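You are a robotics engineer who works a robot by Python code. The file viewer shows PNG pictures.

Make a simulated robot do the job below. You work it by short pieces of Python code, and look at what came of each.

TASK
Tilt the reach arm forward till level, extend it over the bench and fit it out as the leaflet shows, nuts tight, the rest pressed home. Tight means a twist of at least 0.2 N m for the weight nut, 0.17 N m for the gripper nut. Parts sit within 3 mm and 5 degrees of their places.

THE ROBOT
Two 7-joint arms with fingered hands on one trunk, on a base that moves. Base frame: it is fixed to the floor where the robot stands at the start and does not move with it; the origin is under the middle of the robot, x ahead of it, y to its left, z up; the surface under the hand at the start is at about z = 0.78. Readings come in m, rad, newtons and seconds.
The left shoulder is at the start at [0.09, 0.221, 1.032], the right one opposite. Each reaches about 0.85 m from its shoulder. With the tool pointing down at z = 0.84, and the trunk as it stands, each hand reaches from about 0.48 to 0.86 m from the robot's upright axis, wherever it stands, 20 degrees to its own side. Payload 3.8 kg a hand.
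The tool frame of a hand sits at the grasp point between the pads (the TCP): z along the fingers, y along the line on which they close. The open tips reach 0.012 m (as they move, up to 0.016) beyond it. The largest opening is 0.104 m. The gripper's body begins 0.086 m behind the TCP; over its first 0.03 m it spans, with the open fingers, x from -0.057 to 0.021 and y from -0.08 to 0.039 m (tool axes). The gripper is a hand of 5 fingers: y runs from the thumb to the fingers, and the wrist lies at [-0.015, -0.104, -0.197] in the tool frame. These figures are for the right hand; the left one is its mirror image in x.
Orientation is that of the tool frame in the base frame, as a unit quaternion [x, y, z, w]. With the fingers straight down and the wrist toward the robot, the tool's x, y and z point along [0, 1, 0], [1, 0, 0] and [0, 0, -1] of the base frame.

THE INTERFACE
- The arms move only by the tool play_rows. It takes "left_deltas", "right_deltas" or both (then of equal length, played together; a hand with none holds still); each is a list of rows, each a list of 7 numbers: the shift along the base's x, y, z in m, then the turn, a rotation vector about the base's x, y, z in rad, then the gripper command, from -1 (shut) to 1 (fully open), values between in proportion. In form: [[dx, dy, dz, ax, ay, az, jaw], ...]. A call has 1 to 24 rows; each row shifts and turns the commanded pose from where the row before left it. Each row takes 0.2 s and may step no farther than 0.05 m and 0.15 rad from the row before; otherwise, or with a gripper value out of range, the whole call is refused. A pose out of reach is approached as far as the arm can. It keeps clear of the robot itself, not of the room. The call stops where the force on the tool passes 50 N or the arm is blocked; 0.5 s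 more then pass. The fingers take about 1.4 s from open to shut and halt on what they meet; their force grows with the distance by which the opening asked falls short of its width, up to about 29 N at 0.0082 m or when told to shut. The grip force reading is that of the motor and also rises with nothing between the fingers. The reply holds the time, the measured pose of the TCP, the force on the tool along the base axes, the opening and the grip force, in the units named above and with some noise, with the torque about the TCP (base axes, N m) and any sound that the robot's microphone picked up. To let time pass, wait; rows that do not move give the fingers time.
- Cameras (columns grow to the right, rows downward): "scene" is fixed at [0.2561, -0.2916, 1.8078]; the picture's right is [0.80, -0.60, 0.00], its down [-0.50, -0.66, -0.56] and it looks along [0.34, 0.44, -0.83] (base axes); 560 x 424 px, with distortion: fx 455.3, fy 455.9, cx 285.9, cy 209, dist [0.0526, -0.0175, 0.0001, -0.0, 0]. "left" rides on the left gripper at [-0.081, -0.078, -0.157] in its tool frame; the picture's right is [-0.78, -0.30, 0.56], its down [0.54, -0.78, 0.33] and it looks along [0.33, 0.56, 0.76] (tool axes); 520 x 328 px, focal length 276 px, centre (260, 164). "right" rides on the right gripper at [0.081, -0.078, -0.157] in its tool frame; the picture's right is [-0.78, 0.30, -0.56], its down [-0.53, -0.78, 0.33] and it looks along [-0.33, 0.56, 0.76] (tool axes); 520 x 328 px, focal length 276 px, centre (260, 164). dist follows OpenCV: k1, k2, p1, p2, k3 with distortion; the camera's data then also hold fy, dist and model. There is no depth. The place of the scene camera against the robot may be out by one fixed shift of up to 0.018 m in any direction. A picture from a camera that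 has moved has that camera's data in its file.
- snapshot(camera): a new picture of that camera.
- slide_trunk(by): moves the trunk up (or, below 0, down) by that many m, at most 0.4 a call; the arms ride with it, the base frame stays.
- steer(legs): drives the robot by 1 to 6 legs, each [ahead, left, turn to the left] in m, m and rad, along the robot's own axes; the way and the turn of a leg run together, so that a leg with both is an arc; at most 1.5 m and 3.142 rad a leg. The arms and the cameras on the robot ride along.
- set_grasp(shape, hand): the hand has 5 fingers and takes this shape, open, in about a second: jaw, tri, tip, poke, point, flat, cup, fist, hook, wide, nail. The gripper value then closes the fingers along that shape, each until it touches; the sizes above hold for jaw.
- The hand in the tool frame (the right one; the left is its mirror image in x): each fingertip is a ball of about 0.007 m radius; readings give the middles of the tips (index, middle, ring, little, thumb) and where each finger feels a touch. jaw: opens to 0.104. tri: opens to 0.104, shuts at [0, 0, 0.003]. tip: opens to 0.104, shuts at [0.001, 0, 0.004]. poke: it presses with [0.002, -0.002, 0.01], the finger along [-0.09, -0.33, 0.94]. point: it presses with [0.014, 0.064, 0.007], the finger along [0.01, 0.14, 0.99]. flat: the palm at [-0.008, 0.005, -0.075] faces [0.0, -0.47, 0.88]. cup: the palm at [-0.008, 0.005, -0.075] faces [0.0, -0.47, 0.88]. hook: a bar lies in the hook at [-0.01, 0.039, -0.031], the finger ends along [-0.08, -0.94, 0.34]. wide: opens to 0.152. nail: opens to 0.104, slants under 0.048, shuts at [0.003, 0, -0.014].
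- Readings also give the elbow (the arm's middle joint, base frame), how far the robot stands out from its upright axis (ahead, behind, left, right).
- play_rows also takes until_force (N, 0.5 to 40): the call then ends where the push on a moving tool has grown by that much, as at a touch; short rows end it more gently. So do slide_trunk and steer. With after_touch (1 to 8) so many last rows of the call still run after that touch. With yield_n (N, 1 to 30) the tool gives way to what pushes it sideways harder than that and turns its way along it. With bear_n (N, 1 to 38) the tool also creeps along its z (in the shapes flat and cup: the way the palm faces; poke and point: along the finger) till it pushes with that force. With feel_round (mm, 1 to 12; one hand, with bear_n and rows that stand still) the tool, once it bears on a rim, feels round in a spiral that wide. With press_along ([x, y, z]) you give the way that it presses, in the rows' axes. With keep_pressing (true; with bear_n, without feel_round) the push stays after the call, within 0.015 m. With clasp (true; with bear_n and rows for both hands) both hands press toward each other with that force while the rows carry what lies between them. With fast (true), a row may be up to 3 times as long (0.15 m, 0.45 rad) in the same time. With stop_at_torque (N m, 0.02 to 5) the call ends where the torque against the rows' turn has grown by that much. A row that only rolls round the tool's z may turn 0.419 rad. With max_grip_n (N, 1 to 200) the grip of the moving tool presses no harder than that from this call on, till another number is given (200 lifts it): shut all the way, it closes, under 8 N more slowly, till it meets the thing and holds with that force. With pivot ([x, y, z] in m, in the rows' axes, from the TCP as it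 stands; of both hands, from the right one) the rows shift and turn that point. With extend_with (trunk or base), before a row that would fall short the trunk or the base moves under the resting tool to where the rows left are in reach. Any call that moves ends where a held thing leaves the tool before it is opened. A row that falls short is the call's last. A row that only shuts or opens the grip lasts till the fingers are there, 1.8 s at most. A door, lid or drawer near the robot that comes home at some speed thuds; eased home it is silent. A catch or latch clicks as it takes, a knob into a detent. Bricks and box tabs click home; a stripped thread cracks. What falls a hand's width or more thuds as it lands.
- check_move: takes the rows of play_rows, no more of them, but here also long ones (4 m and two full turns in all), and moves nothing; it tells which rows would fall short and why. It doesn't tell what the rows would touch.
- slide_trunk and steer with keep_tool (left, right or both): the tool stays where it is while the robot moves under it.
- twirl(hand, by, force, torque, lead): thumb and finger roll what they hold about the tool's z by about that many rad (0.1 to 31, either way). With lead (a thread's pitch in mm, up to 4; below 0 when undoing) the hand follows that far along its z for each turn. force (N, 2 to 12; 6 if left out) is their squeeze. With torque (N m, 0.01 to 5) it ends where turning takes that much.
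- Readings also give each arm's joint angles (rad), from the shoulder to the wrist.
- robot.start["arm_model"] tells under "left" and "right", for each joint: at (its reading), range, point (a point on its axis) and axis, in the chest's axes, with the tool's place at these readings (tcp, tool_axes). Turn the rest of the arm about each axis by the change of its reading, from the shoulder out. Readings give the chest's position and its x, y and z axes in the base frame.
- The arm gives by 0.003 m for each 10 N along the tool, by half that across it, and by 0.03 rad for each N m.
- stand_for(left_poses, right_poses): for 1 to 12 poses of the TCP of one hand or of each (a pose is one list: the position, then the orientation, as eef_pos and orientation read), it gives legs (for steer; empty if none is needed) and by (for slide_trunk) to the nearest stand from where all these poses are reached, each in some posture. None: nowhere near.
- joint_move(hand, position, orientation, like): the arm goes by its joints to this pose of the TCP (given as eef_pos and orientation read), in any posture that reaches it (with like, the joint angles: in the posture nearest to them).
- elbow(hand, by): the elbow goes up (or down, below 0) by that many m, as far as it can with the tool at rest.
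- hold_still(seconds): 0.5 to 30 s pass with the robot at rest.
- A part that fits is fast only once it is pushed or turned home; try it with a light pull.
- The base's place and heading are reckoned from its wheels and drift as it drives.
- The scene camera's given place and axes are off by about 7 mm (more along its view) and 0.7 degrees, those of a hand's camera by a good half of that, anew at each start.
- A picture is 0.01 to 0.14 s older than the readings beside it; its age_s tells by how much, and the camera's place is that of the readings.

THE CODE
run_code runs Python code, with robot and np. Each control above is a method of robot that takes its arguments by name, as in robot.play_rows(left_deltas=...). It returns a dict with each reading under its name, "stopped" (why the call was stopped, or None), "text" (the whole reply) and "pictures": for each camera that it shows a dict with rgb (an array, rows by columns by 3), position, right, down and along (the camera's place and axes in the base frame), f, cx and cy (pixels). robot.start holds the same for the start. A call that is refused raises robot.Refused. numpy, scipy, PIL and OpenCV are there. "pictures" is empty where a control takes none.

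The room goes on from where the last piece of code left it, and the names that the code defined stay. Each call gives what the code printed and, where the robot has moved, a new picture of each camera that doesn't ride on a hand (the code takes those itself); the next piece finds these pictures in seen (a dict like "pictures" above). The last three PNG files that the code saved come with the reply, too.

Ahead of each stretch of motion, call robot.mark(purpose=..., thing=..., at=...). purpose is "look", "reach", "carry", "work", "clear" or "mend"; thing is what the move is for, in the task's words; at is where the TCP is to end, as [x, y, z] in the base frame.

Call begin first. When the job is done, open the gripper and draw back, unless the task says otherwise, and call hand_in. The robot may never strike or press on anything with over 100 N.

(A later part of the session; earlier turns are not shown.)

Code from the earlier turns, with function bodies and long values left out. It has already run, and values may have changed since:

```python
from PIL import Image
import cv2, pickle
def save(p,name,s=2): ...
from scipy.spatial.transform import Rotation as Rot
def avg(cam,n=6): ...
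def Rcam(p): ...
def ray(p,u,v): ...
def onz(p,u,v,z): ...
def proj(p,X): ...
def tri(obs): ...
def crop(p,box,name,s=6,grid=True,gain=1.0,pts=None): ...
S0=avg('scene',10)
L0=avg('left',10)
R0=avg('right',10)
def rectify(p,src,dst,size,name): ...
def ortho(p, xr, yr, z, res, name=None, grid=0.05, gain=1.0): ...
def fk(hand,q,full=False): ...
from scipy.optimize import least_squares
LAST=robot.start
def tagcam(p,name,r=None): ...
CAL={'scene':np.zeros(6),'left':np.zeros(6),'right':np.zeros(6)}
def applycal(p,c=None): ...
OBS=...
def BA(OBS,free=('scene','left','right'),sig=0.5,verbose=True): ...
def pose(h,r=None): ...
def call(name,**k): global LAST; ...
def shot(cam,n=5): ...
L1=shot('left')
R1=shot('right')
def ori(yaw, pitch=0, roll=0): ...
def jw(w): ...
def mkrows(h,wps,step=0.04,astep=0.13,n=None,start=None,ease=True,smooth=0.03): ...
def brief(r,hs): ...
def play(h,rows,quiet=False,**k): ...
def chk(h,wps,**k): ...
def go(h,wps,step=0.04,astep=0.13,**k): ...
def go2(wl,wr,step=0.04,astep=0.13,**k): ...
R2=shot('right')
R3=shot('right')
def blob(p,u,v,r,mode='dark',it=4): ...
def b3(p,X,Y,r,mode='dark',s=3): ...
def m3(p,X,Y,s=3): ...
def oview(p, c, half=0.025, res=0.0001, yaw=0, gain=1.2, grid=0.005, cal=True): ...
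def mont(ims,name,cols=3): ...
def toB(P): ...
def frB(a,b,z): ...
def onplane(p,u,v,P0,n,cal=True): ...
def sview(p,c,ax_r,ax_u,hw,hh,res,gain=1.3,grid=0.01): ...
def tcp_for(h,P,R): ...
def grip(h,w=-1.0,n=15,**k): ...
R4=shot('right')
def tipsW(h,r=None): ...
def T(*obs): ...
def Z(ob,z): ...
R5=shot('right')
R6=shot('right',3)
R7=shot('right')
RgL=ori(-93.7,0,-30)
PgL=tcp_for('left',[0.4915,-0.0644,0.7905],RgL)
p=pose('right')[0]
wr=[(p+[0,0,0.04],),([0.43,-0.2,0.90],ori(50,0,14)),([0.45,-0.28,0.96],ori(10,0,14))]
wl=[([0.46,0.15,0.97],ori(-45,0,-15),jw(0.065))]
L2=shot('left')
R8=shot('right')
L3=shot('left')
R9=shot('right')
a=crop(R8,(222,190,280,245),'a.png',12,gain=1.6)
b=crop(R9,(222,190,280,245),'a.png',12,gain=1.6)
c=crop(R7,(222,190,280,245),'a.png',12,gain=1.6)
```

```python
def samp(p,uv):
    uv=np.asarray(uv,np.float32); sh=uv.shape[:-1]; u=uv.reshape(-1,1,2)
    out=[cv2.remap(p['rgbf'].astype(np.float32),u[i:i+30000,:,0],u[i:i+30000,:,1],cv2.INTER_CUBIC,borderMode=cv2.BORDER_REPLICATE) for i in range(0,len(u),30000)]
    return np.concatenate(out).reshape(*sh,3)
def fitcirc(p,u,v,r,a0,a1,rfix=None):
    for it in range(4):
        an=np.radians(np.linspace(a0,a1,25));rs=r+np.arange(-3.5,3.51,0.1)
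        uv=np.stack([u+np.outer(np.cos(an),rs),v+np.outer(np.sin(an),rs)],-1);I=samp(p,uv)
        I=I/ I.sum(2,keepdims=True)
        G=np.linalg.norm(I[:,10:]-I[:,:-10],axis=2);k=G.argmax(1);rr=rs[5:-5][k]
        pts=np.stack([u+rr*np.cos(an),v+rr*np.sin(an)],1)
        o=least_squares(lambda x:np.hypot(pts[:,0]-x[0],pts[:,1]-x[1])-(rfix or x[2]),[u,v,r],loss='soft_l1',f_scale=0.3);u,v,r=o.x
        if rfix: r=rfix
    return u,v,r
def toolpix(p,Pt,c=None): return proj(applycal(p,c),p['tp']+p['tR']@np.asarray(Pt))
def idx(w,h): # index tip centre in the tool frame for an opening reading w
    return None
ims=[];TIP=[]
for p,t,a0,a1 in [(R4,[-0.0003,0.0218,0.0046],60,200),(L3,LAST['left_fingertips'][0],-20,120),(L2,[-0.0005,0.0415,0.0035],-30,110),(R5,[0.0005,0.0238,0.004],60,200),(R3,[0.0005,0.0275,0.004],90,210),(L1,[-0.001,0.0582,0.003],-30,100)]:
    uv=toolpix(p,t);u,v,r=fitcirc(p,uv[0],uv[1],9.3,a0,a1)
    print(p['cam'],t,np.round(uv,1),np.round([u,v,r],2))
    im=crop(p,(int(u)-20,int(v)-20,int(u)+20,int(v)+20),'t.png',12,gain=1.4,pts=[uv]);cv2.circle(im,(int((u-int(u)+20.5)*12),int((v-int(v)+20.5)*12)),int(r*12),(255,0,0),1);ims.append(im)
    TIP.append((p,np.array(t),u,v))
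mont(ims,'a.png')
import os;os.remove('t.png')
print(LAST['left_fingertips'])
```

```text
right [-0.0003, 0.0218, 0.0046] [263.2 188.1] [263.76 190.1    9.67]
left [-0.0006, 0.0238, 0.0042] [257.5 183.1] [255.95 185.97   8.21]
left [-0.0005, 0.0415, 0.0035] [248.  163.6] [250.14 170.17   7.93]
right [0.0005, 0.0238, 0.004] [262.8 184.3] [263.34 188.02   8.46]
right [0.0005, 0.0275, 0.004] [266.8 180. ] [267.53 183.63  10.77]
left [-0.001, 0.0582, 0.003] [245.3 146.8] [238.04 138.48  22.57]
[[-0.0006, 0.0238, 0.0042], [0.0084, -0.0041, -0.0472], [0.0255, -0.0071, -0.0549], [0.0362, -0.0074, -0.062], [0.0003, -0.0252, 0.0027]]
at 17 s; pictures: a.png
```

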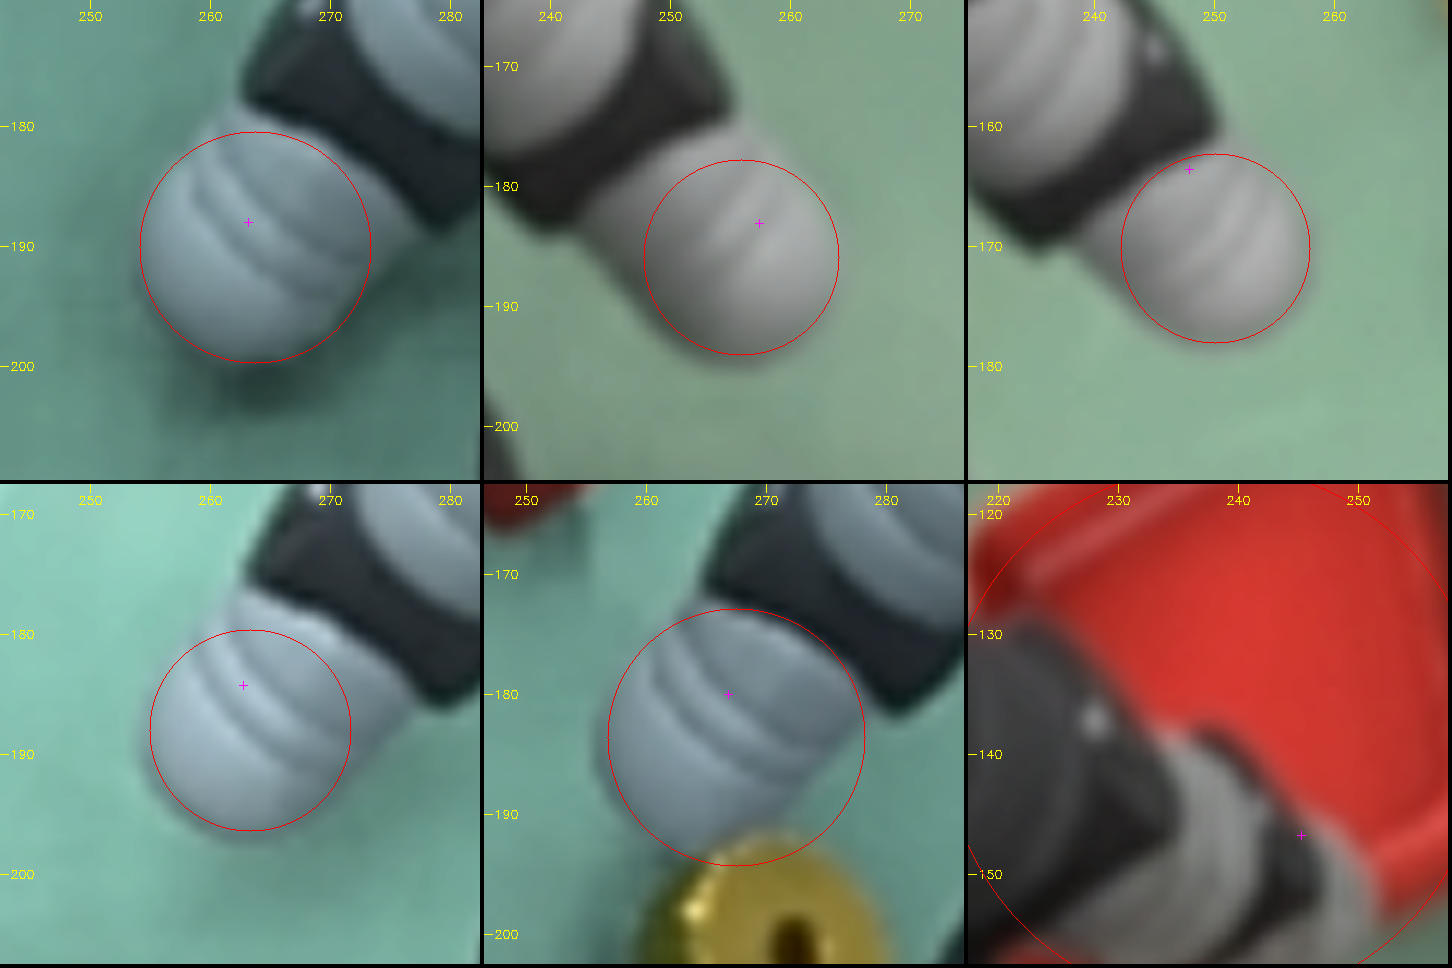

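```python
from scipy.sparse import lil_matrix
TIPS=[(R4,np.array([0.0002,0.0213,0.0042]),263.4,190.6),(L3,np.array([-0.0004,0.0238,0.0042]),255.5,185.8),(R5,np.array([0.0002,0.0236,0.0042]),263.6,187.7)]
def BA2(OBS,TIPS=(),tipsig=1.2,sig=0.3,verbose=True,free=('scene','left','right'),fs=False,upd=True):
    names=list(OBS); X0=np.array([tri([(applycal(p),u,v) for p,u,v in OBS[n]])[0] for n in names])
    pics={}
    for n in names:
        for p,u,v in OBS[n]: pics.setdefault(id(p),(p,[],[]));pics[id(p)][1].append(names.index(n));pics[id(p)][2].append((u,v))
    pics=list(pics.values());nc=len(free);npn=len(pics)
    x0=np.r_[np.concatenate([CAL[c] for c in free]),np.zeros(6*npn),X0.ravel(),np.zeros(3)]
    def res(x):
        cal=dict(CAL)
        for i,c in enumerate(free): cal[c]=x[6*i:6*i+6]
        D=x[6*nc:6*nc+6*npn].reshape(-1,6);Xx=x[6*nc+6*npn:-3].reshape(-1,3);r=[]
        for k,(p,ii,uv) in enumerate(pics):
            q=applycal(p,cal[p['cam']]+D[k]*(p['cam']!='scene'))
            if fs and p['cam']!='scene': q['f']=q['f']*(1+x[-3+(p['cam']=='left')])
            r.append(((proj(q,Xx[ii])-np.array(uv))/sig).ravel())
            r.append(D[k]/np.array([.0003]*3+[.001]*3))
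        for p,t,u,v in TIPS: r.append((toolpix(p,t,cal[p['cam']])-[u,v])/tipsig)
        for c in free: r.append(cal[c]/np.array([.009,.009,.012,.008,.008,.008] if c=='scene' else [.003,.003,.004,.005,.005,.005]))
        r.append(x[-3:]/0.01)
        return np.concatenate(r)
    o=least_squares(res,x0,loss='soft_l1',f_scale=2,x_scale=0.001,max_nfev=30)
    cov=np.sqrt(np.diag(np.linalg.inv(o.jac.T@o.jac)))
    if verbose:
        for i,c in enumerate(free): print(c,np.round(o.x[6*i:6*i+6],4),'+-',np.round(cov[6*i:6*i+6],4))
        print('cost',o.cost,'f',o.x[-3:])
    if upd:
        for i,c in enumerate(free): CAL[c]=o.x[6*i:6*i+6].copy()
    Xx=dict(zip(names,o.x[6*nc+6*npn:-3].reshape(-1,3)))
    if verbose: print({n:np.round(Xx[n],4).tolist() for n in ['spot','sw1','sockR','sockL','sockM','brass1'] if n in Xx});print([np.round(toolpix(p,t)-[u,v],1) for p,t,u,v in TIPS])
    return Xx
import time;t0=time.time()
_=BA2(OBS);_=BA2(OBS,fs=True,upd=False);X=BA2(OBS,TIPS);print(time.time()-t0)
```

```text
scene [0.0096 0.0148 0.0085 0.0078 0.0006 0.0015] +- [0.0043 0.0026 0.0021 0.0022 0.0037 0.0022]
left [-0.0029  0.0016 -0.0062  0.0003  0.013  -0.0035] +- [0.0009 0.0011 0.0012 0.0022 0.0022 0.0017]
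right [ 0.001   0.0005  0.0024 -0.0016 -0.0036  0.0053] +- [0.0008 0.0008 0.0014 0.0018 0.0016 0.0014]
cost 34.54666576982345 f [0. 0. 0.]
{'spot': [0.4689, -0.0716, 0.7789], 'sw1': [0.4916, -0.0636, 0.7963], 'sockR': [0.7208, 0.2592, 0.7925], 'sockL': [0.7441, 0.3444, 0.7914], 'sockM': [0.7111, 0.307, 0.7935], 'brass1': [0.494, 0.0338, 0.7918]}
[]
scene [0.0096 0.016  0.0083 0.0089 0.0003 0.001 ] +- [0.0043 0.003  0.0021 0.0026 0.0038 0.0023]
left [-0.0026  0.0014 -0.0053 -0.0003  0.0123 -0.0033] +- [0.0009 0.0012 0.0018 0.0025 0.0023 0.0017]
right [ 0.0009  0.0005  0.0029 -0.0015 -0.0036  0.0049] +- [0.0008 0.0008 0.0017 0.0018 0.0016 0.0015]
cost 34.09741525566465 f [-0.00222848 -0.00334844  0.        ]
{'spot': [0.4688, -0.0716, 0.7789], 'sw1': [0.4915, -0.0636, 0.7963], 'sockR': [0.7205, 0.2592, 0.7929], 'sockL': [0.7436, 0.3444, 0.792], 'sockM': [0.7108, 0.307, 0.7939], 'brass1': [0.4939, 0.0339, 0.7918]}
[]
scene [0.0091 0.0149 0.0095 0.0075 0.0008 0.0016] +- [0.0043 0.0026 0.0018 0.0022 0.0037 0.0021]
left [-0.0024  0.0016 -0.0059  0.      0.013  -0.0033] +- [0.0007 0.0008 0.0009 0.0022 0.0021 0.0016]
right [ 0.0004  0.0002  0.0026 -0.0026 -0.0036  0.0048] +- [0.0006 0.0006 0.001  0.0018 0.0015 0.0013]
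cost 36.74892353890321 f [0. 0. 0.]
{'spot': [0.4686, -0.0715, 0.7786], 'sw1': [0.4913, -0.0635, 0.7961], 'sockR': [0.7203, 0.259, 0.7921], 'sockL': [0.7436, 0.3442, 0.791], 'sockM': [0.7106, 0.3068, 0.7931], 'brass1': [0.4937, 0.0339, 0.7915]}
[array([-1. , -0.4]), array([ 0.5, -1.1]), array([-1.1, -0.9])]
1.5377089977264404
at 17 s; pictures: none, as the robot has not moved
```

```python
ZB=0.779
o=OBS['sw1'][5];print(Z(o,0.796))
c=Z(o,0.796)
PgL=tcp_for('left',[c[0],c[1],ZB+0.011],RgL)
robot.mark(purpose='reach',thing='second red switch',at=PgL.tolist())
go('left',[(PgL,RgL)],step=0.012)
L4=shot('left',3)
o=blob(L4,*proj(applycal(L4),c),9,'white');print(Z(o,0.796),PgL)
if np.linalg.norm(Z(o,0.796)-c)<0.003:
    grip('left',n=10)
L5=shot('left');print(LAST['left_fingertips'])
a=crop(L4,(220,170,310,270),'a.png',7);b=crop(L5,(220,170,310,270),'a.png',7,pts=proj(applycal(L5),tipsW('left')[[0,4]]));mont([a,b],'a.png')
```

```text
[ 0.49089173 -0.06377327  0.796     ]
left p [ 0.4938 -0.0625  0.7922] F [-0.1, 0.1, 0.9] T [0.01, 0.0, 0.0] w 0.0321 gf 0.0 q [1.372, 0.147, -0.97, 1.114, 1.702, -1.632, -0.593]
stopped: None | time_s: 18.1 | left_touch: [-, -, -, -, [0.0061, -0.0268, 0.0121]] | right_touch: [[0.0007, 0.0033, 0.0047], -, -, -, [-0.001, -0.0079, 0.0024]] | left joints allow a turn about the tool's z of: [0.524, -2.793]
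[ 0.49008204 -0.06328179  0.796     ] [ 0.49332945 -0.06393091  0.79263109]
left p [ 0.4937 -0.0626  0.7922] F [0.0, -0.3, -0.5] T [0.01, 0.0, 0.02] w 0.0079 gf 4.5 q [1.372, 0.148, -0.97, 1.115, 1.702, -1.632, -0.593]
stopped: None | time_s: 20.0 | left_mean force: [-0.02, -0.02, 0.39] | left_touch: [[-0.0002, 0.0052, 0.0038], -, -, -, [-0.0012, -0.0082, 0.0021]] | right_mean force: [-0.19, 0.08, -0.16] | right_touch: [[0.0011, 0.0044, 0.0047], -, -, -, [-0.0005, -0.0076, 0.0033]] | left joints allow a turn about the tool's z of: [0.524, -2.793]
[[-0.0017, 0.01, 0.0041], [0.0095, -0.0028, -0.0534], [0.0241, -0.0075, -0.0614], [0.036, -0.0079, -0.0675], [-0.0014, -0.0135, 0.0032]]
at 20 s; pictures: scene, a.png
```

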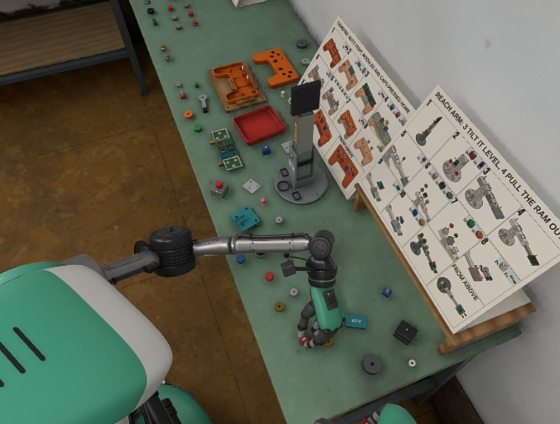

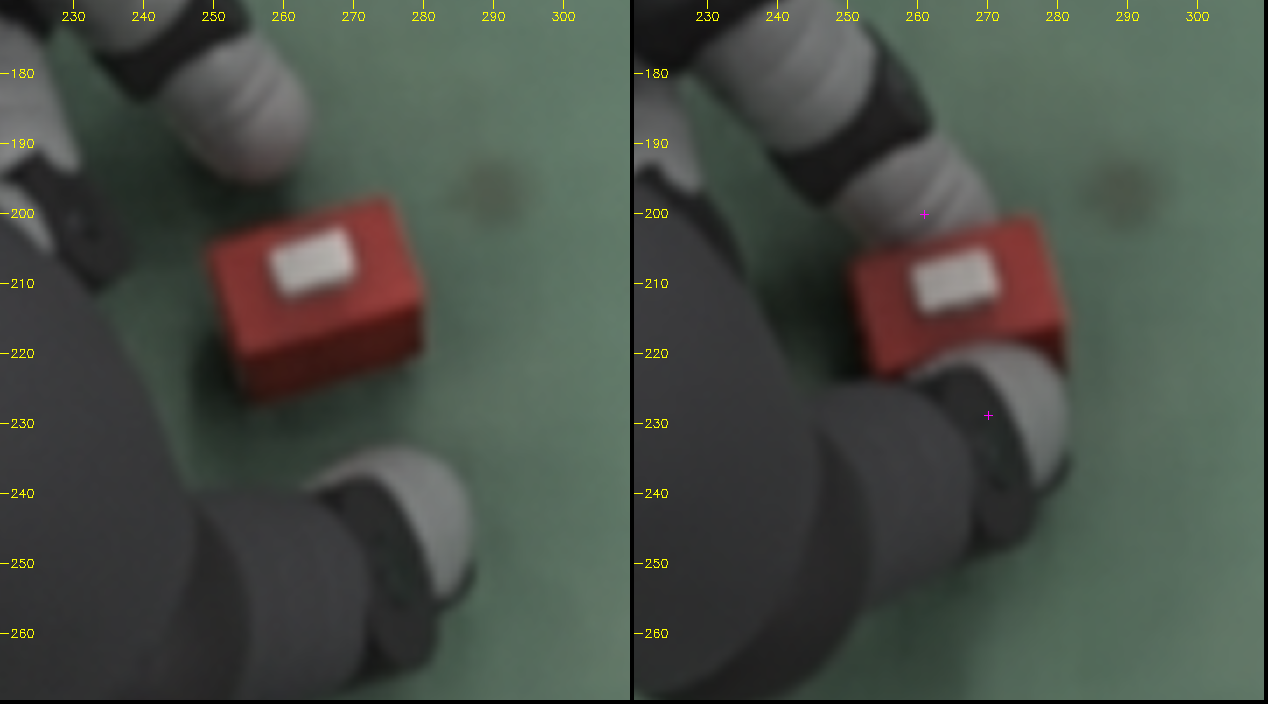

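```python
robot.mark(purpose='carry',thing='red switches',at=frB(-0.03,0.044,0.83).tolist())
p=pose('left')[0]
wl=[(p+[0,0.003,0.05],),([0.49,0.08,0.92],ori(-55,0,-30)),([0.49,0.25,0.92],ori(0,0,-30))]
chk('left',wl)
go('left',wl)
L6=shot('left')
a=crop(L6,(235,185,300,245),'a.png',10,gain=1.5)
if LAST['left_finger_force']>5:
    r=call('steer',legs=[[0.0346,0.2777,np.radians(-15)]]);brief(r,['left','right']);print(r['robot x, y, heading'])
    L7=shot('left');R10=shot('right');S4=shot('scene')
    save(L7,'b.png',3);save(R10,'c.png',3)
```

```text
left 15 rows: every row is in reach
left fingertips at the last pose, as now bent (base frame): [[0.5, 0.247, 0.918], [0.487, 0.285, 0.963], [0.483, 0.303, 0.961], [0.482, 0.315, 0.961], [0.477, 0.248, 0.919]]
left p [0.4909 0.2502 0.9211] F [0.0, -0.3, -0.9] T [0.0, -0.01, -0.01] w 0.0099 gf 4.2 q [0.81, 1.768, -0.433, 2.211, 1.822, -0.74, 0.698]
stopped: None | time_s: 23.4 | left_touch: [[-0.0002, 0.0065, 0.0034], -, -, -, [-0.0008, -0.007, 0.0033]] | right_touch: [[0.0011, 0.0044, 0.005], -, -, -, [-0.0001, -0.009, 0.0033]] | left joints allow a turn about the tool's z of: [3.316, -2.443]
at 23 s; pictures: scene, a.png
```

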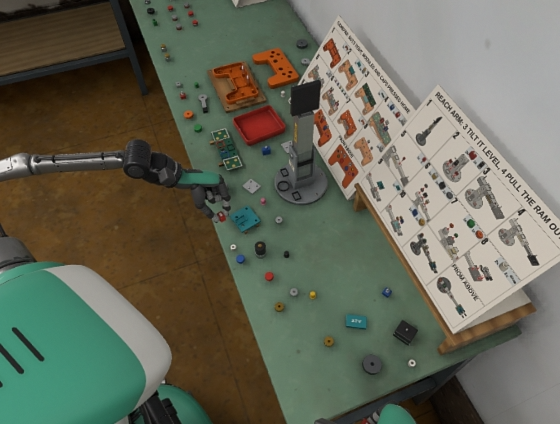

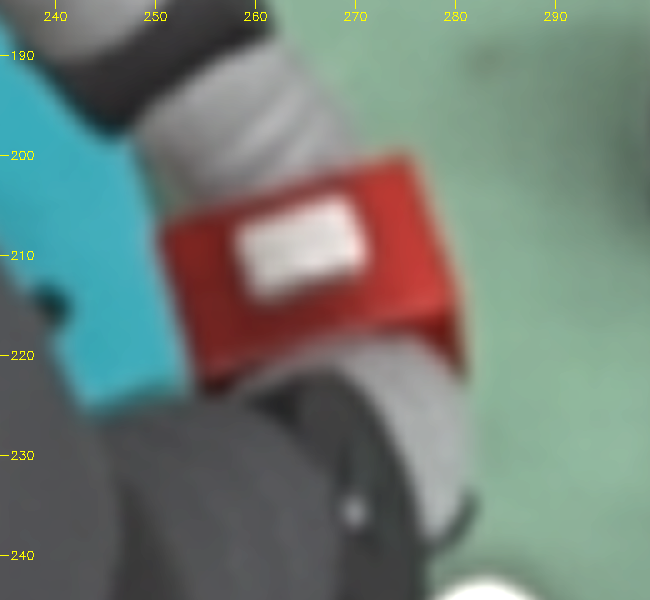

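```python
r=call('steer',legs=[[0.0346,0.2777,np.radians(-15)]]);brief(r,['left','right']);print(r['robot x, y, heading'])
L7=shot('left');R10=shot('right');S4=shot('scene')
save(L7,'b.png',3);save(R10,'c.png',3)
```

```text
left p [0.6053 0.386  0.9216] F [-1.7, -0.6, -0.1] T [0.01, -0.04, 0.05] w 0.0099 gf 4.6 q [0.808, 1.766, -0.429, 2.215, 1.812, -0.742, 0.71]
right p [ 0.4322 -0.1173  0.9592] F [-0.6, -1.1, 0.5] T [0.05, -0.04, -0.04] w 0.0019 gf 15.0 q [1.386, 1.724, -0.744, 2.253, 1.784, -1.119, 0.504]
stopped: None | time_s: 25.5 | left_touch: [[-0.0014, 0.0057, 0.0044], -, -, -, [-0.0013, -0.0063, 0.0031]] | right_touch: [[0.0008, 0.0039, 0.0051], -, -, -, [-0.0002, -0.0093, 0.0036]]
[0.0688, 0.2732, -0.257]
at 25 s; pictures: scene, b.png, c.png
```

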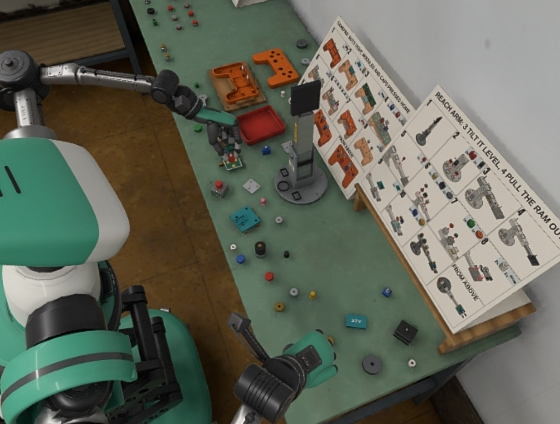

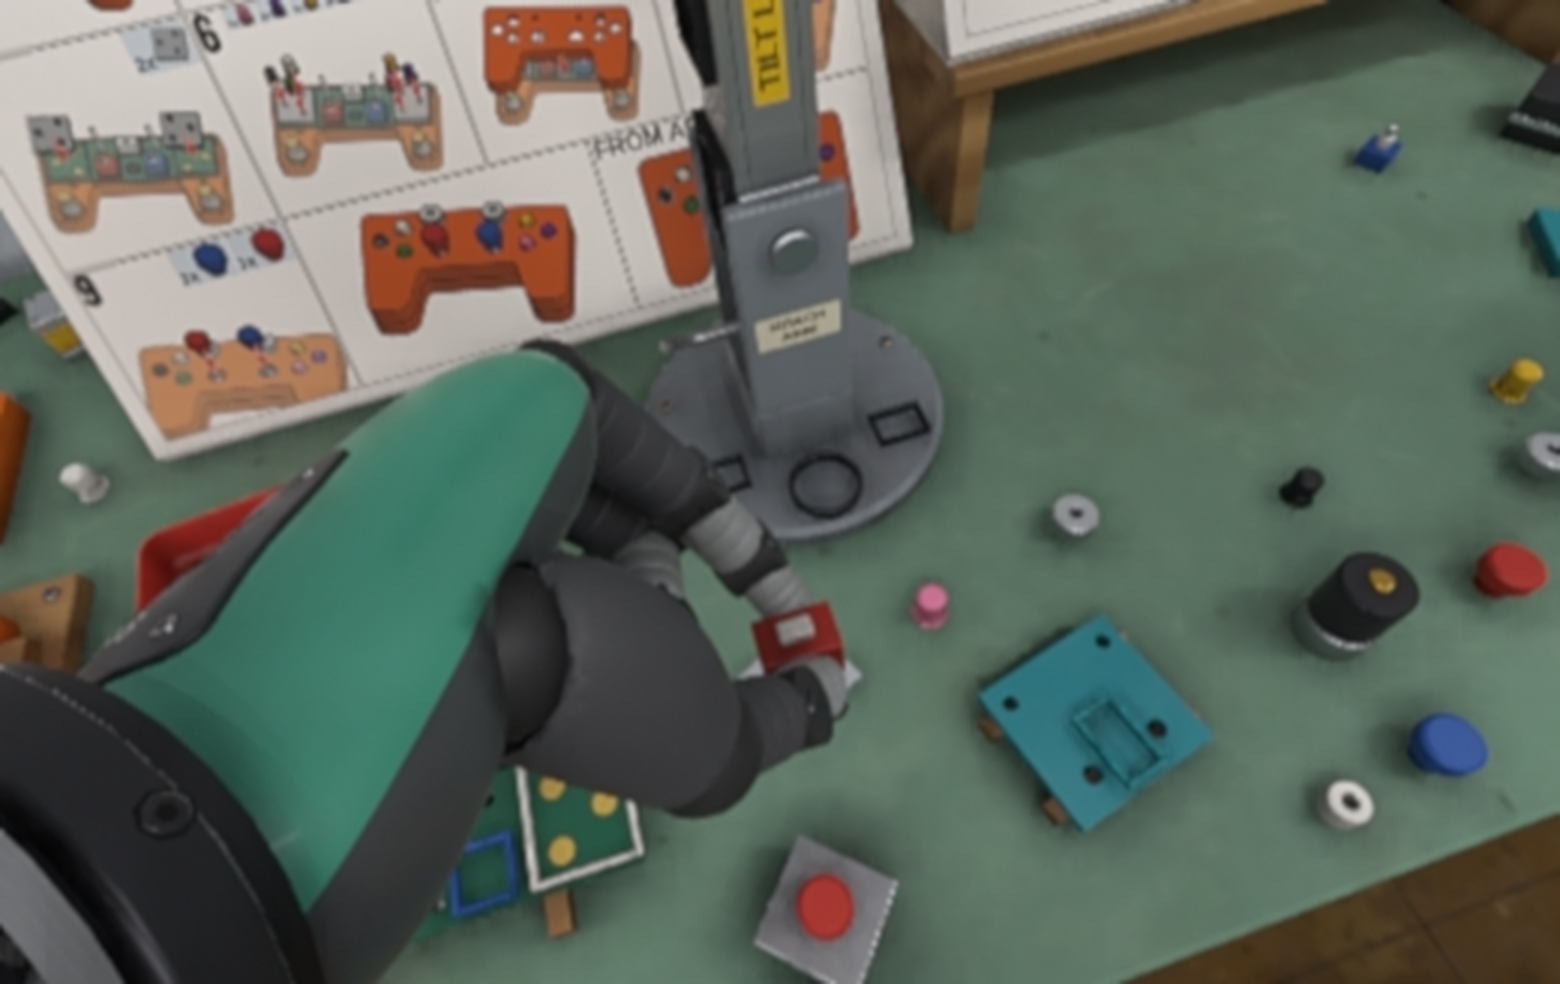

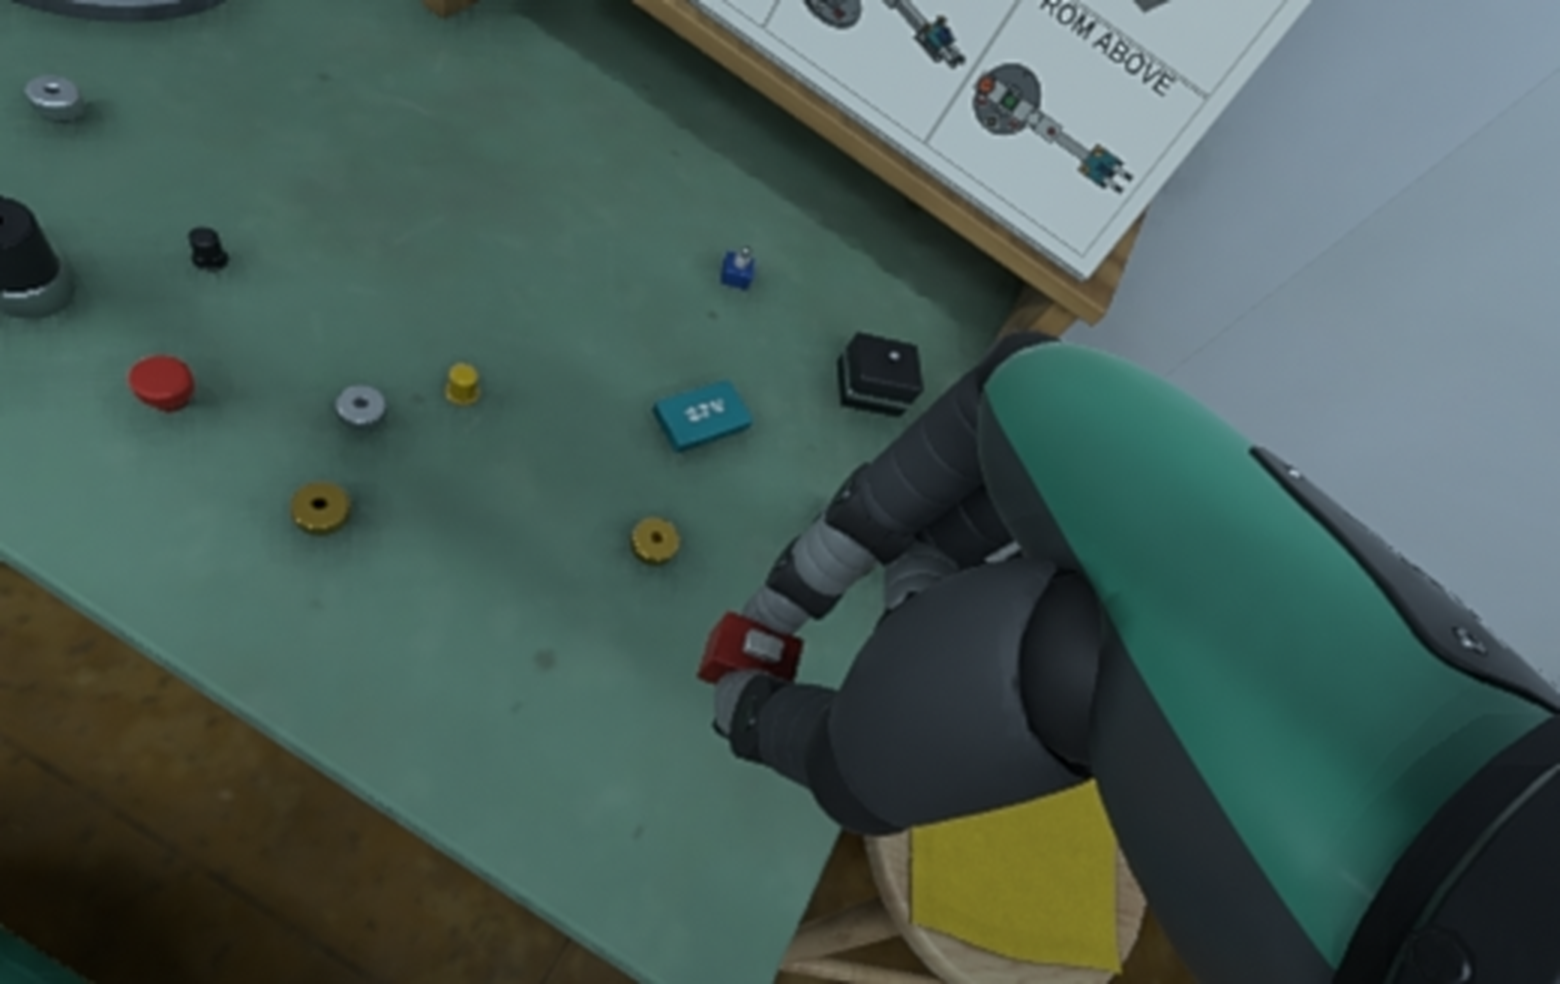

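```python
EP=[np.zeros(3),np.zeros(3)]   # per stand: dx,dy,dtheta from the wheel frame to the room
CEN=np.array([0.65,0.2,0])
def Tep(e):
    R=Rot.from_euler('z',e[2]).as_matrix(); return R,CEN+np.r_[e[:2],0]-R@CEN
def applycal(p,c=None,e=None):
    c=CAL[p['cam']] if c is None else c
    pos,R=p['raw']; q=dict(p)
    pos=pos+R.T@c[:3]; R2=Rot.from_rotvec(c[3:]).as_matrix().T@R
    if p['cam']!='scene':
        Re,te=Tep(EP[p.get('ep',0)] if e is None else e); pos=Re@pos+te; R2=R2@Re.T
    q['position']=pos;q['right'],q['down'],q['along']=R2; return q
def tpose(p):
    Re,te=Tep(EP[p.get('ep',0)]); return Re@p['tp']+te,Re@p['tR']
def toolpix(p,Pt,c=None):
    t,R=tpose(p); return proj(applycal(p,c),np.asarray(Pt)@R.T+t)
def pose(h,r=None):
    r=r or LAST; Re,te=Tep(EP[-1])
    return Re@np.array(r[h+'_eef_pos'])+te,Re@Rot.from_quat(r[h+'_orientation']).as_matrix()
def shot(cam,n=5):
    p=tagcam(avg(cam,n),cam);p['ep']=len(EP)-1
    if cam!='scene': p['tips']=np.array(LAST[cam+'_fingertips'])
    return p
_mk=mkrows
def mkrows(h,wps,*a,**k):
    rows=_mk(h,wps,*a,**k);Re,_=Tep(EP[-1])
    return [[float(v) for v in list(Re.T@np.array(r[:3]))+list(Re.T@np.array(r[3:6]))+[r[6]]] for r in rows]
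for p in [L7,R10]: p['ep']=1
def fitep(obs,ep=-1):
    def res(e): return np.concatenate([proj(applycal(p,e=e),P)-[u,v] for P,(p,u,v) in obs]+[e/np.array([.02,.02,.03])*0.3])
    o=least_squares(res,EP[ep],loss='soft_l1',f_scale=0.7,x_scale=0.001);EP[ep]=o.x
    print('drift',np.round(o.x,4),np.round(o.fun[:-3].reshape(-1,2),1).tolist())
fitep([(X['sockR'],m3(L7,899,423)),(X['sockM'],m3(L7,826,485)),(X['sp'],b3(L7,1076,513,3.5)),(X['motor'],b3(L7,1382,580,7,'yellow')),(X['wsp'],b3(L7,1351,802,4)),(X['screwR'],m3(L7,886,342)),
 (X['brass1'],b3(R10,319,503,4,'darkR')),(X['brass2'],b3(R10,657,537,3.5,'darkR')),(X['grey'],b3(R10,361,403,3.5)),(X['step'],b3(R10,894,356,3,'bright')),(X['spot'],b3(R10,545,659,7)),(X['sp'],b3(R10,52,91,3))])
def boxE(sx,sy,z0,z1,cx=0,cy=0):
    V=np.array([[cx+i*sx/2,cy+j*sy/2,z] for z in (z0,z1) for i,j in ((1,1),(1,-1),(-1,-1),(-1,1))])
    return [V[[0,1,2,3,0]],V[[4,5,6,7,4]]]+[V[[i,i+4]] for i in range(4)]
def circE(r,z,cx=0,cy=0,n=48):
    t=np.linspace(0,2*np.pi,n+1);return [np.stack([cx+r*np.cos(t),cy+r*np.sin(t),np.full_like(t,z)],1)]
def place(E,P,R=np.eye(3)): return [e@R.T+P for e in E]
def Rz(d): return Rot.from_euler('z',d,degrees=True).as_matrix()
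def over(p,E,box=None,s=12,gain=1.5,c=None,half=28,name=None,cols=None):
    q=applycal(p)
    if box is None:
        uv=proj(q,c) if c is not None else proj(q,np.concatenate(E)).mean(0); box=(int(uv[0])-half,int(uv[1])-half,int(uv[0])+half,int(uv[1])+half)
    im=crop(p,box,'/tmp/t.png',s,gain=gain)
    for k,e in enumerate(E):
        uv=(proj(q,e)-np.array(box[:2])+0.5)*s-0.5
        cv2.polylines(im,[np.round(uv*8).astype(np.int32)],False,(0,255,255) if cols is None else cols[k],1,cv2.LINE_AA,3)
    if name: Image.fromarray(im).save(name)
    return im
SW=boxE(0.020,0.012,0,0.014)+boxE(0.008,0.005,0.014,0.017)[1:2]
def inhand(p,Pw,Rw):
    t,R=tpose(p);return R.T@(Pw-t),R.T@Rw
def held(p,H):
    t,R=tpose(p);return t+R@H[0],R@H[1]
HL=inhand(L5,np.r_[Z(blob(L5,265.3,209.3,9,'white'),0.796)[:2],ZB],Rz(-3.7))
HR=inhand(R7,np.r_[Z(blob(R7,255,215,9,'white'),0.796)[:2],ZB],Rz(-7))
mont([over(L4,place(SW,np.r_[Z(blob(L4,264,207,9,'white'),0.796)[:2],ZB],Rz(-3.7))),over(L7,place(SW,*held(L7,HL))),over(R6,place(SW,np.r_[Z(blob(R6,255,212,9,'white'),0.796)[:2],ZB],Rz(-7))),over(R10,place(SW,*held(R10,HR)))],'a.png',2)
```

```text
drift [-0.0006 -0.0016 -0.0013] [[0.2, 0.2], [0.6, -0.2], [0.2, 0.5], [-0.5, 0.7], [-2.8, 0.4], [0.2, -0.1], [0.4, 0.2], [0.2, 0.2], [0.2, 0.1], [0.1, 0.1], [0.4, -0.4], [-0.2, -0.4]]
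at 25 s; pictures: t.png, a.png
```

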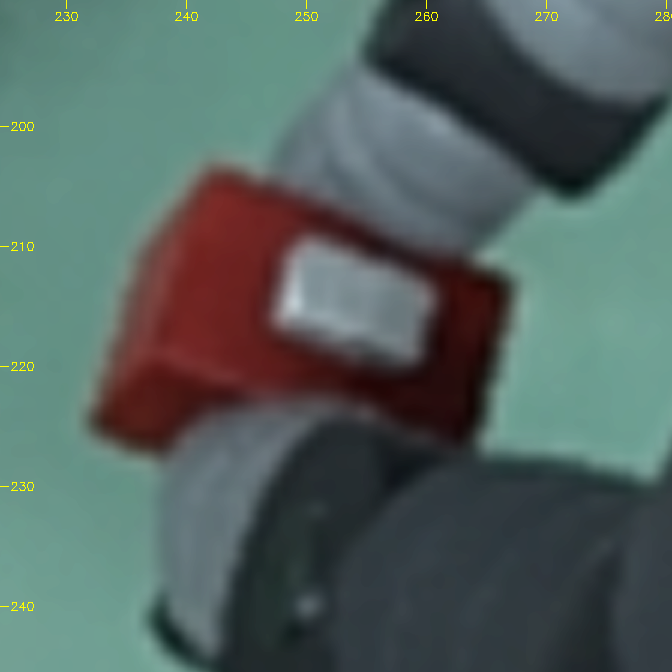

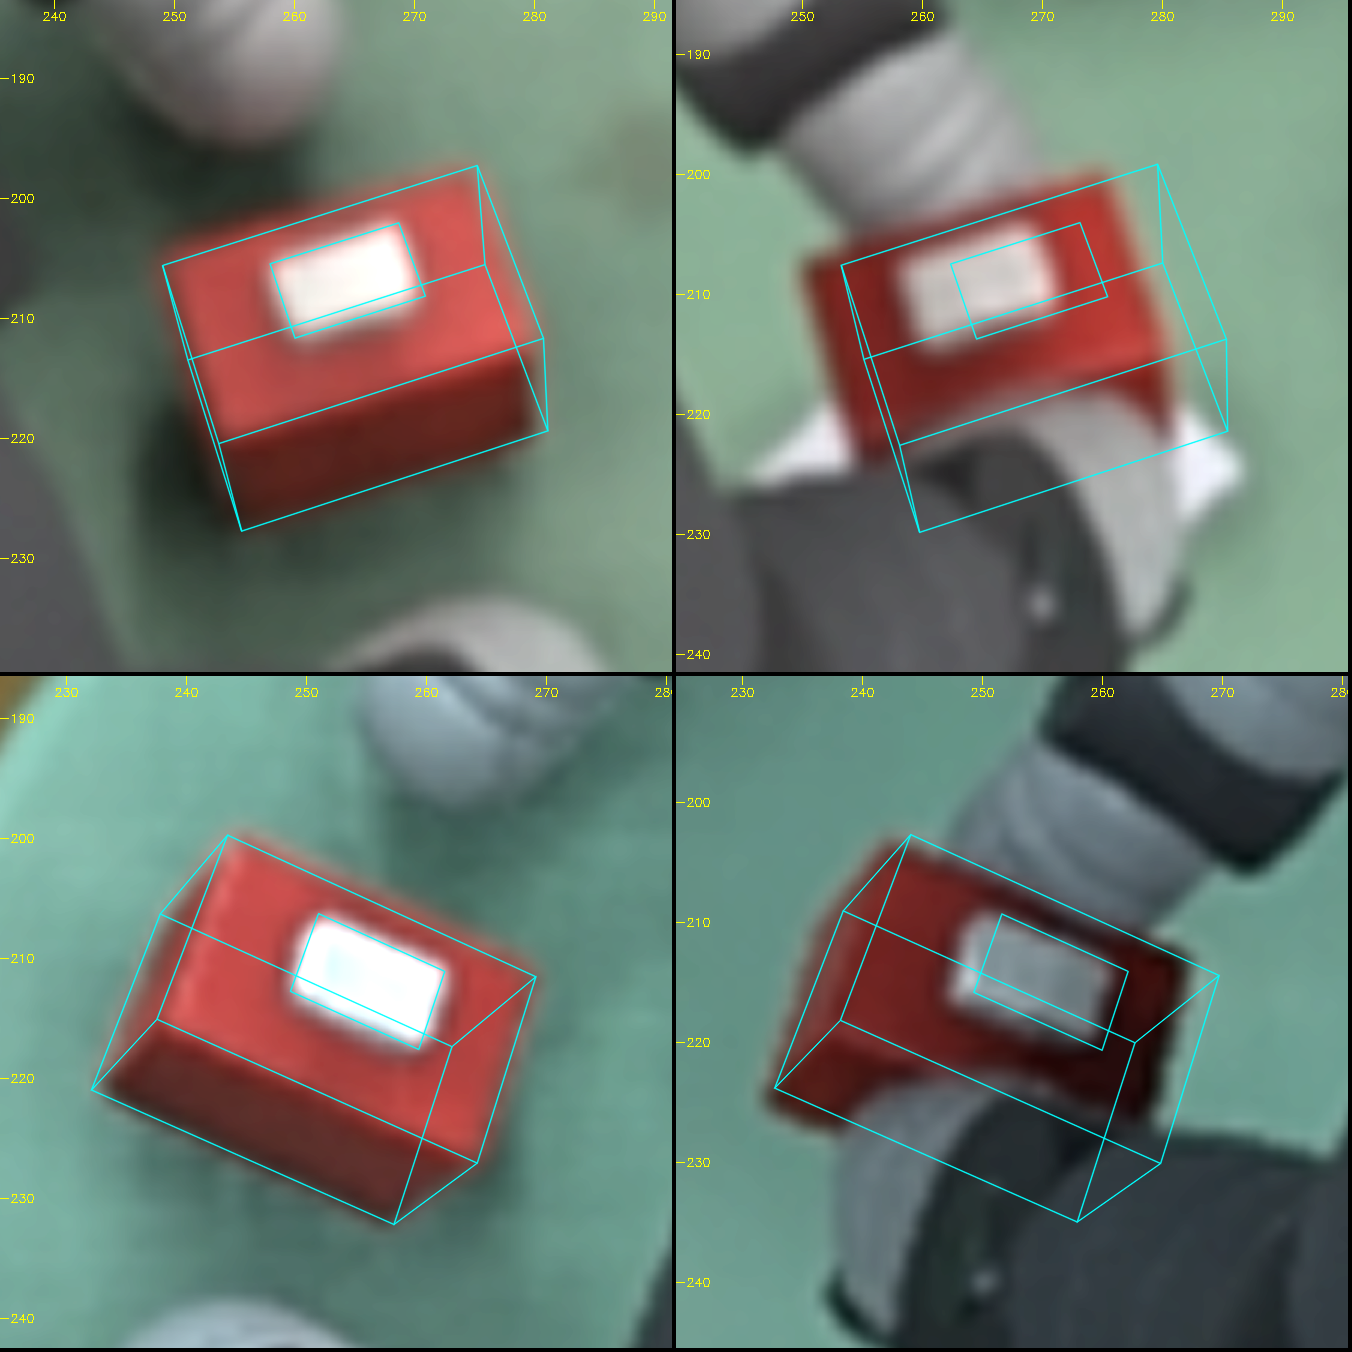

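```python
MNT={}
for h,ps in [('left',[L0,L1,L2,L3,L4,L5,L6]),('right',[R0,R1,R2,R3,R4,R5,R6,R7,R8])]:
    ts=np.array([p['tR'].T@(p['raw'][0]-p['tp']) for p in ps]);rs=Rot.from_matrix([p['tR'].T@p['raw'][1].T for p in ps])
    print(h,np.round(ts,4),np.round((rs*rs.mean().inv()).as_rotvec(),4))
    MNT[h]=(np.median(ts,0),rs.mean().as_matrix())
def tpose(p):
    Re,te=Tep(EP[p.get('ep',0)]);mt,mR=MNT[p['cam']]
    R=p['raw'][1].T@mR.T; t=p['raw'][0]-R@mt
    return Re@t+te,Re@R
print(tpose(L7)[0],pose('left')[0])
def fitH(p,H,pts,sp=(.002,.002,.002),sr=(.15,.15,.15),sig=0.4):
    # pts: (model point, u, v); priors along the part's own axes
    M=np.array([a[0] for a in pts],float);uv=np.array([a[1:] for a in pts],float)
    def mk(x): return H[0]+H[1]@x[:3],H[1]@Rot.from_rotvec(x[3:]).as_matrix()
    def res(x):
        t,R=mk(x);return np.r_[((toolpix(p,M@R.T+t)-uv)/sig).ravel(),x[:3]/sp,x[3:]/sr]
    o=least_squares(res,np.zeros(6),x_scale=[.001]*3+[.05]*3)
    print('dH mm',np.round(o.x[:3]*1e3,1),'deg',np.round(np.degrees(o.x[3:]),1),'res',np.round(o.fun[:-6]*sig,1))
    return mk(o.x)
def cpx(box0,s,X_,Y_): return (box0[0]+(X_+.5)/s-.5,box0[1]+(Y_+.5)/s-.5)
HL=inhand(L5,np.r_[Z(blob(L5,265.3,209.3,9,'white'),0.796)[:2],ZB],Rz(-3.7))
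HR=inhand(R7,np.r_[Z(blob(R7,255,215,9,'white'),0.796)[:2],ZB],Rz(-7))
SW=boxE(0.0195,0.012,0,0.014)+boxE(0.008,0.005,0.014,0.017)[1:2]
mont([over(L7,place(SW,*held(L7,HL)),box=(240,190,290,235),s=18),over(R10,place(SW,*held(R10,HR)),box=(225,192,275,237),s=18),crop(L7,(240,190,290,235),'/tmp/t.jpg',18,gain=1.6),crop(R10,(225,192,275,237),'/tmp/t.jpg',18,gain=2)],'a.png',2)
print(np.round(toolpix(L7,SW[1]@HL[1].T+HL[0]),1),np.round(toolpix(R10,SW[1]@HR[1].T+HR[0]),1))
```

```text
left [[-0.0787 -0.0784 -0.1558]
 [-0.0787 -0.0784 -0.1558]
 [-0.0817 -0.0791 -0.156 ]
 [-0.0805 -0.0788 -0.1575]
 [-0.0824 -0.0776 -0.1574]
 [-0.0825 -0.0777 -0.1574]
 [-0.0794 -0.0793 -0.1561]] [[-0.0003 -0.0005  0.0021]
 [-0.0004 -0.0004  0.0018]
 [ 0.0009  0.0001 -0.0011]
 [-0.0026 -0.0013  0.0015]
 [ 0.0008 -0.0002 -0.0022]
 [ 0.0007  0.0001 -0.0021]
 [ 0.0009  0.0022  0.0001]]
right [[ 0.0815 -0.0766 -0.1564]
 [ 0.0815 -0.0767 -0.1565]
 [ 0.0806 -0.0774 -0.1589]
 [ 0.081  -0.0787 -0.1567]
 [ 0.0809 -0.0778 -0.1583]
 [ 0.0791 -0.0774 -0.1567]
 [ 0.0811 -0.0775 -0.1569]
 [ 0.0812 -0.0778 -0.1567]
 [ 0.0801 -0.0755 -0.1577]] [[-0.0005 -0.0012 -0.0012]
 [-0.0006 -0.0011 -0.0012]
 [-0.0002  0.0004  0.0005]
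 [-0.0001  0.0012 -0.0002]
 [ 0.0013 -0.0003  0.0008]
 [-0.0008  0.0013  0.0005]
 [ 0.0002 -0.0003  0.0003]
 [-0.0017 -0.0006  0.0005]
 [ 0.0025  0.0005  0.    ]]
[0.60619761 0.38550801 0.92322571] [0.60490173 0.38444628 0.9216    ]
[[255.2 223. ]
 [250.4 208. ]
 [276.1 199.8]
 [281.7 214.3]
 [255.2 223. ]] [[268.7 214.2]
 [263.8 229.9]
 [237.6 218.2]
 [243.5 202.6]
 [268.7 214.2]]
at 25 s; pictures: t.png, a.png
```

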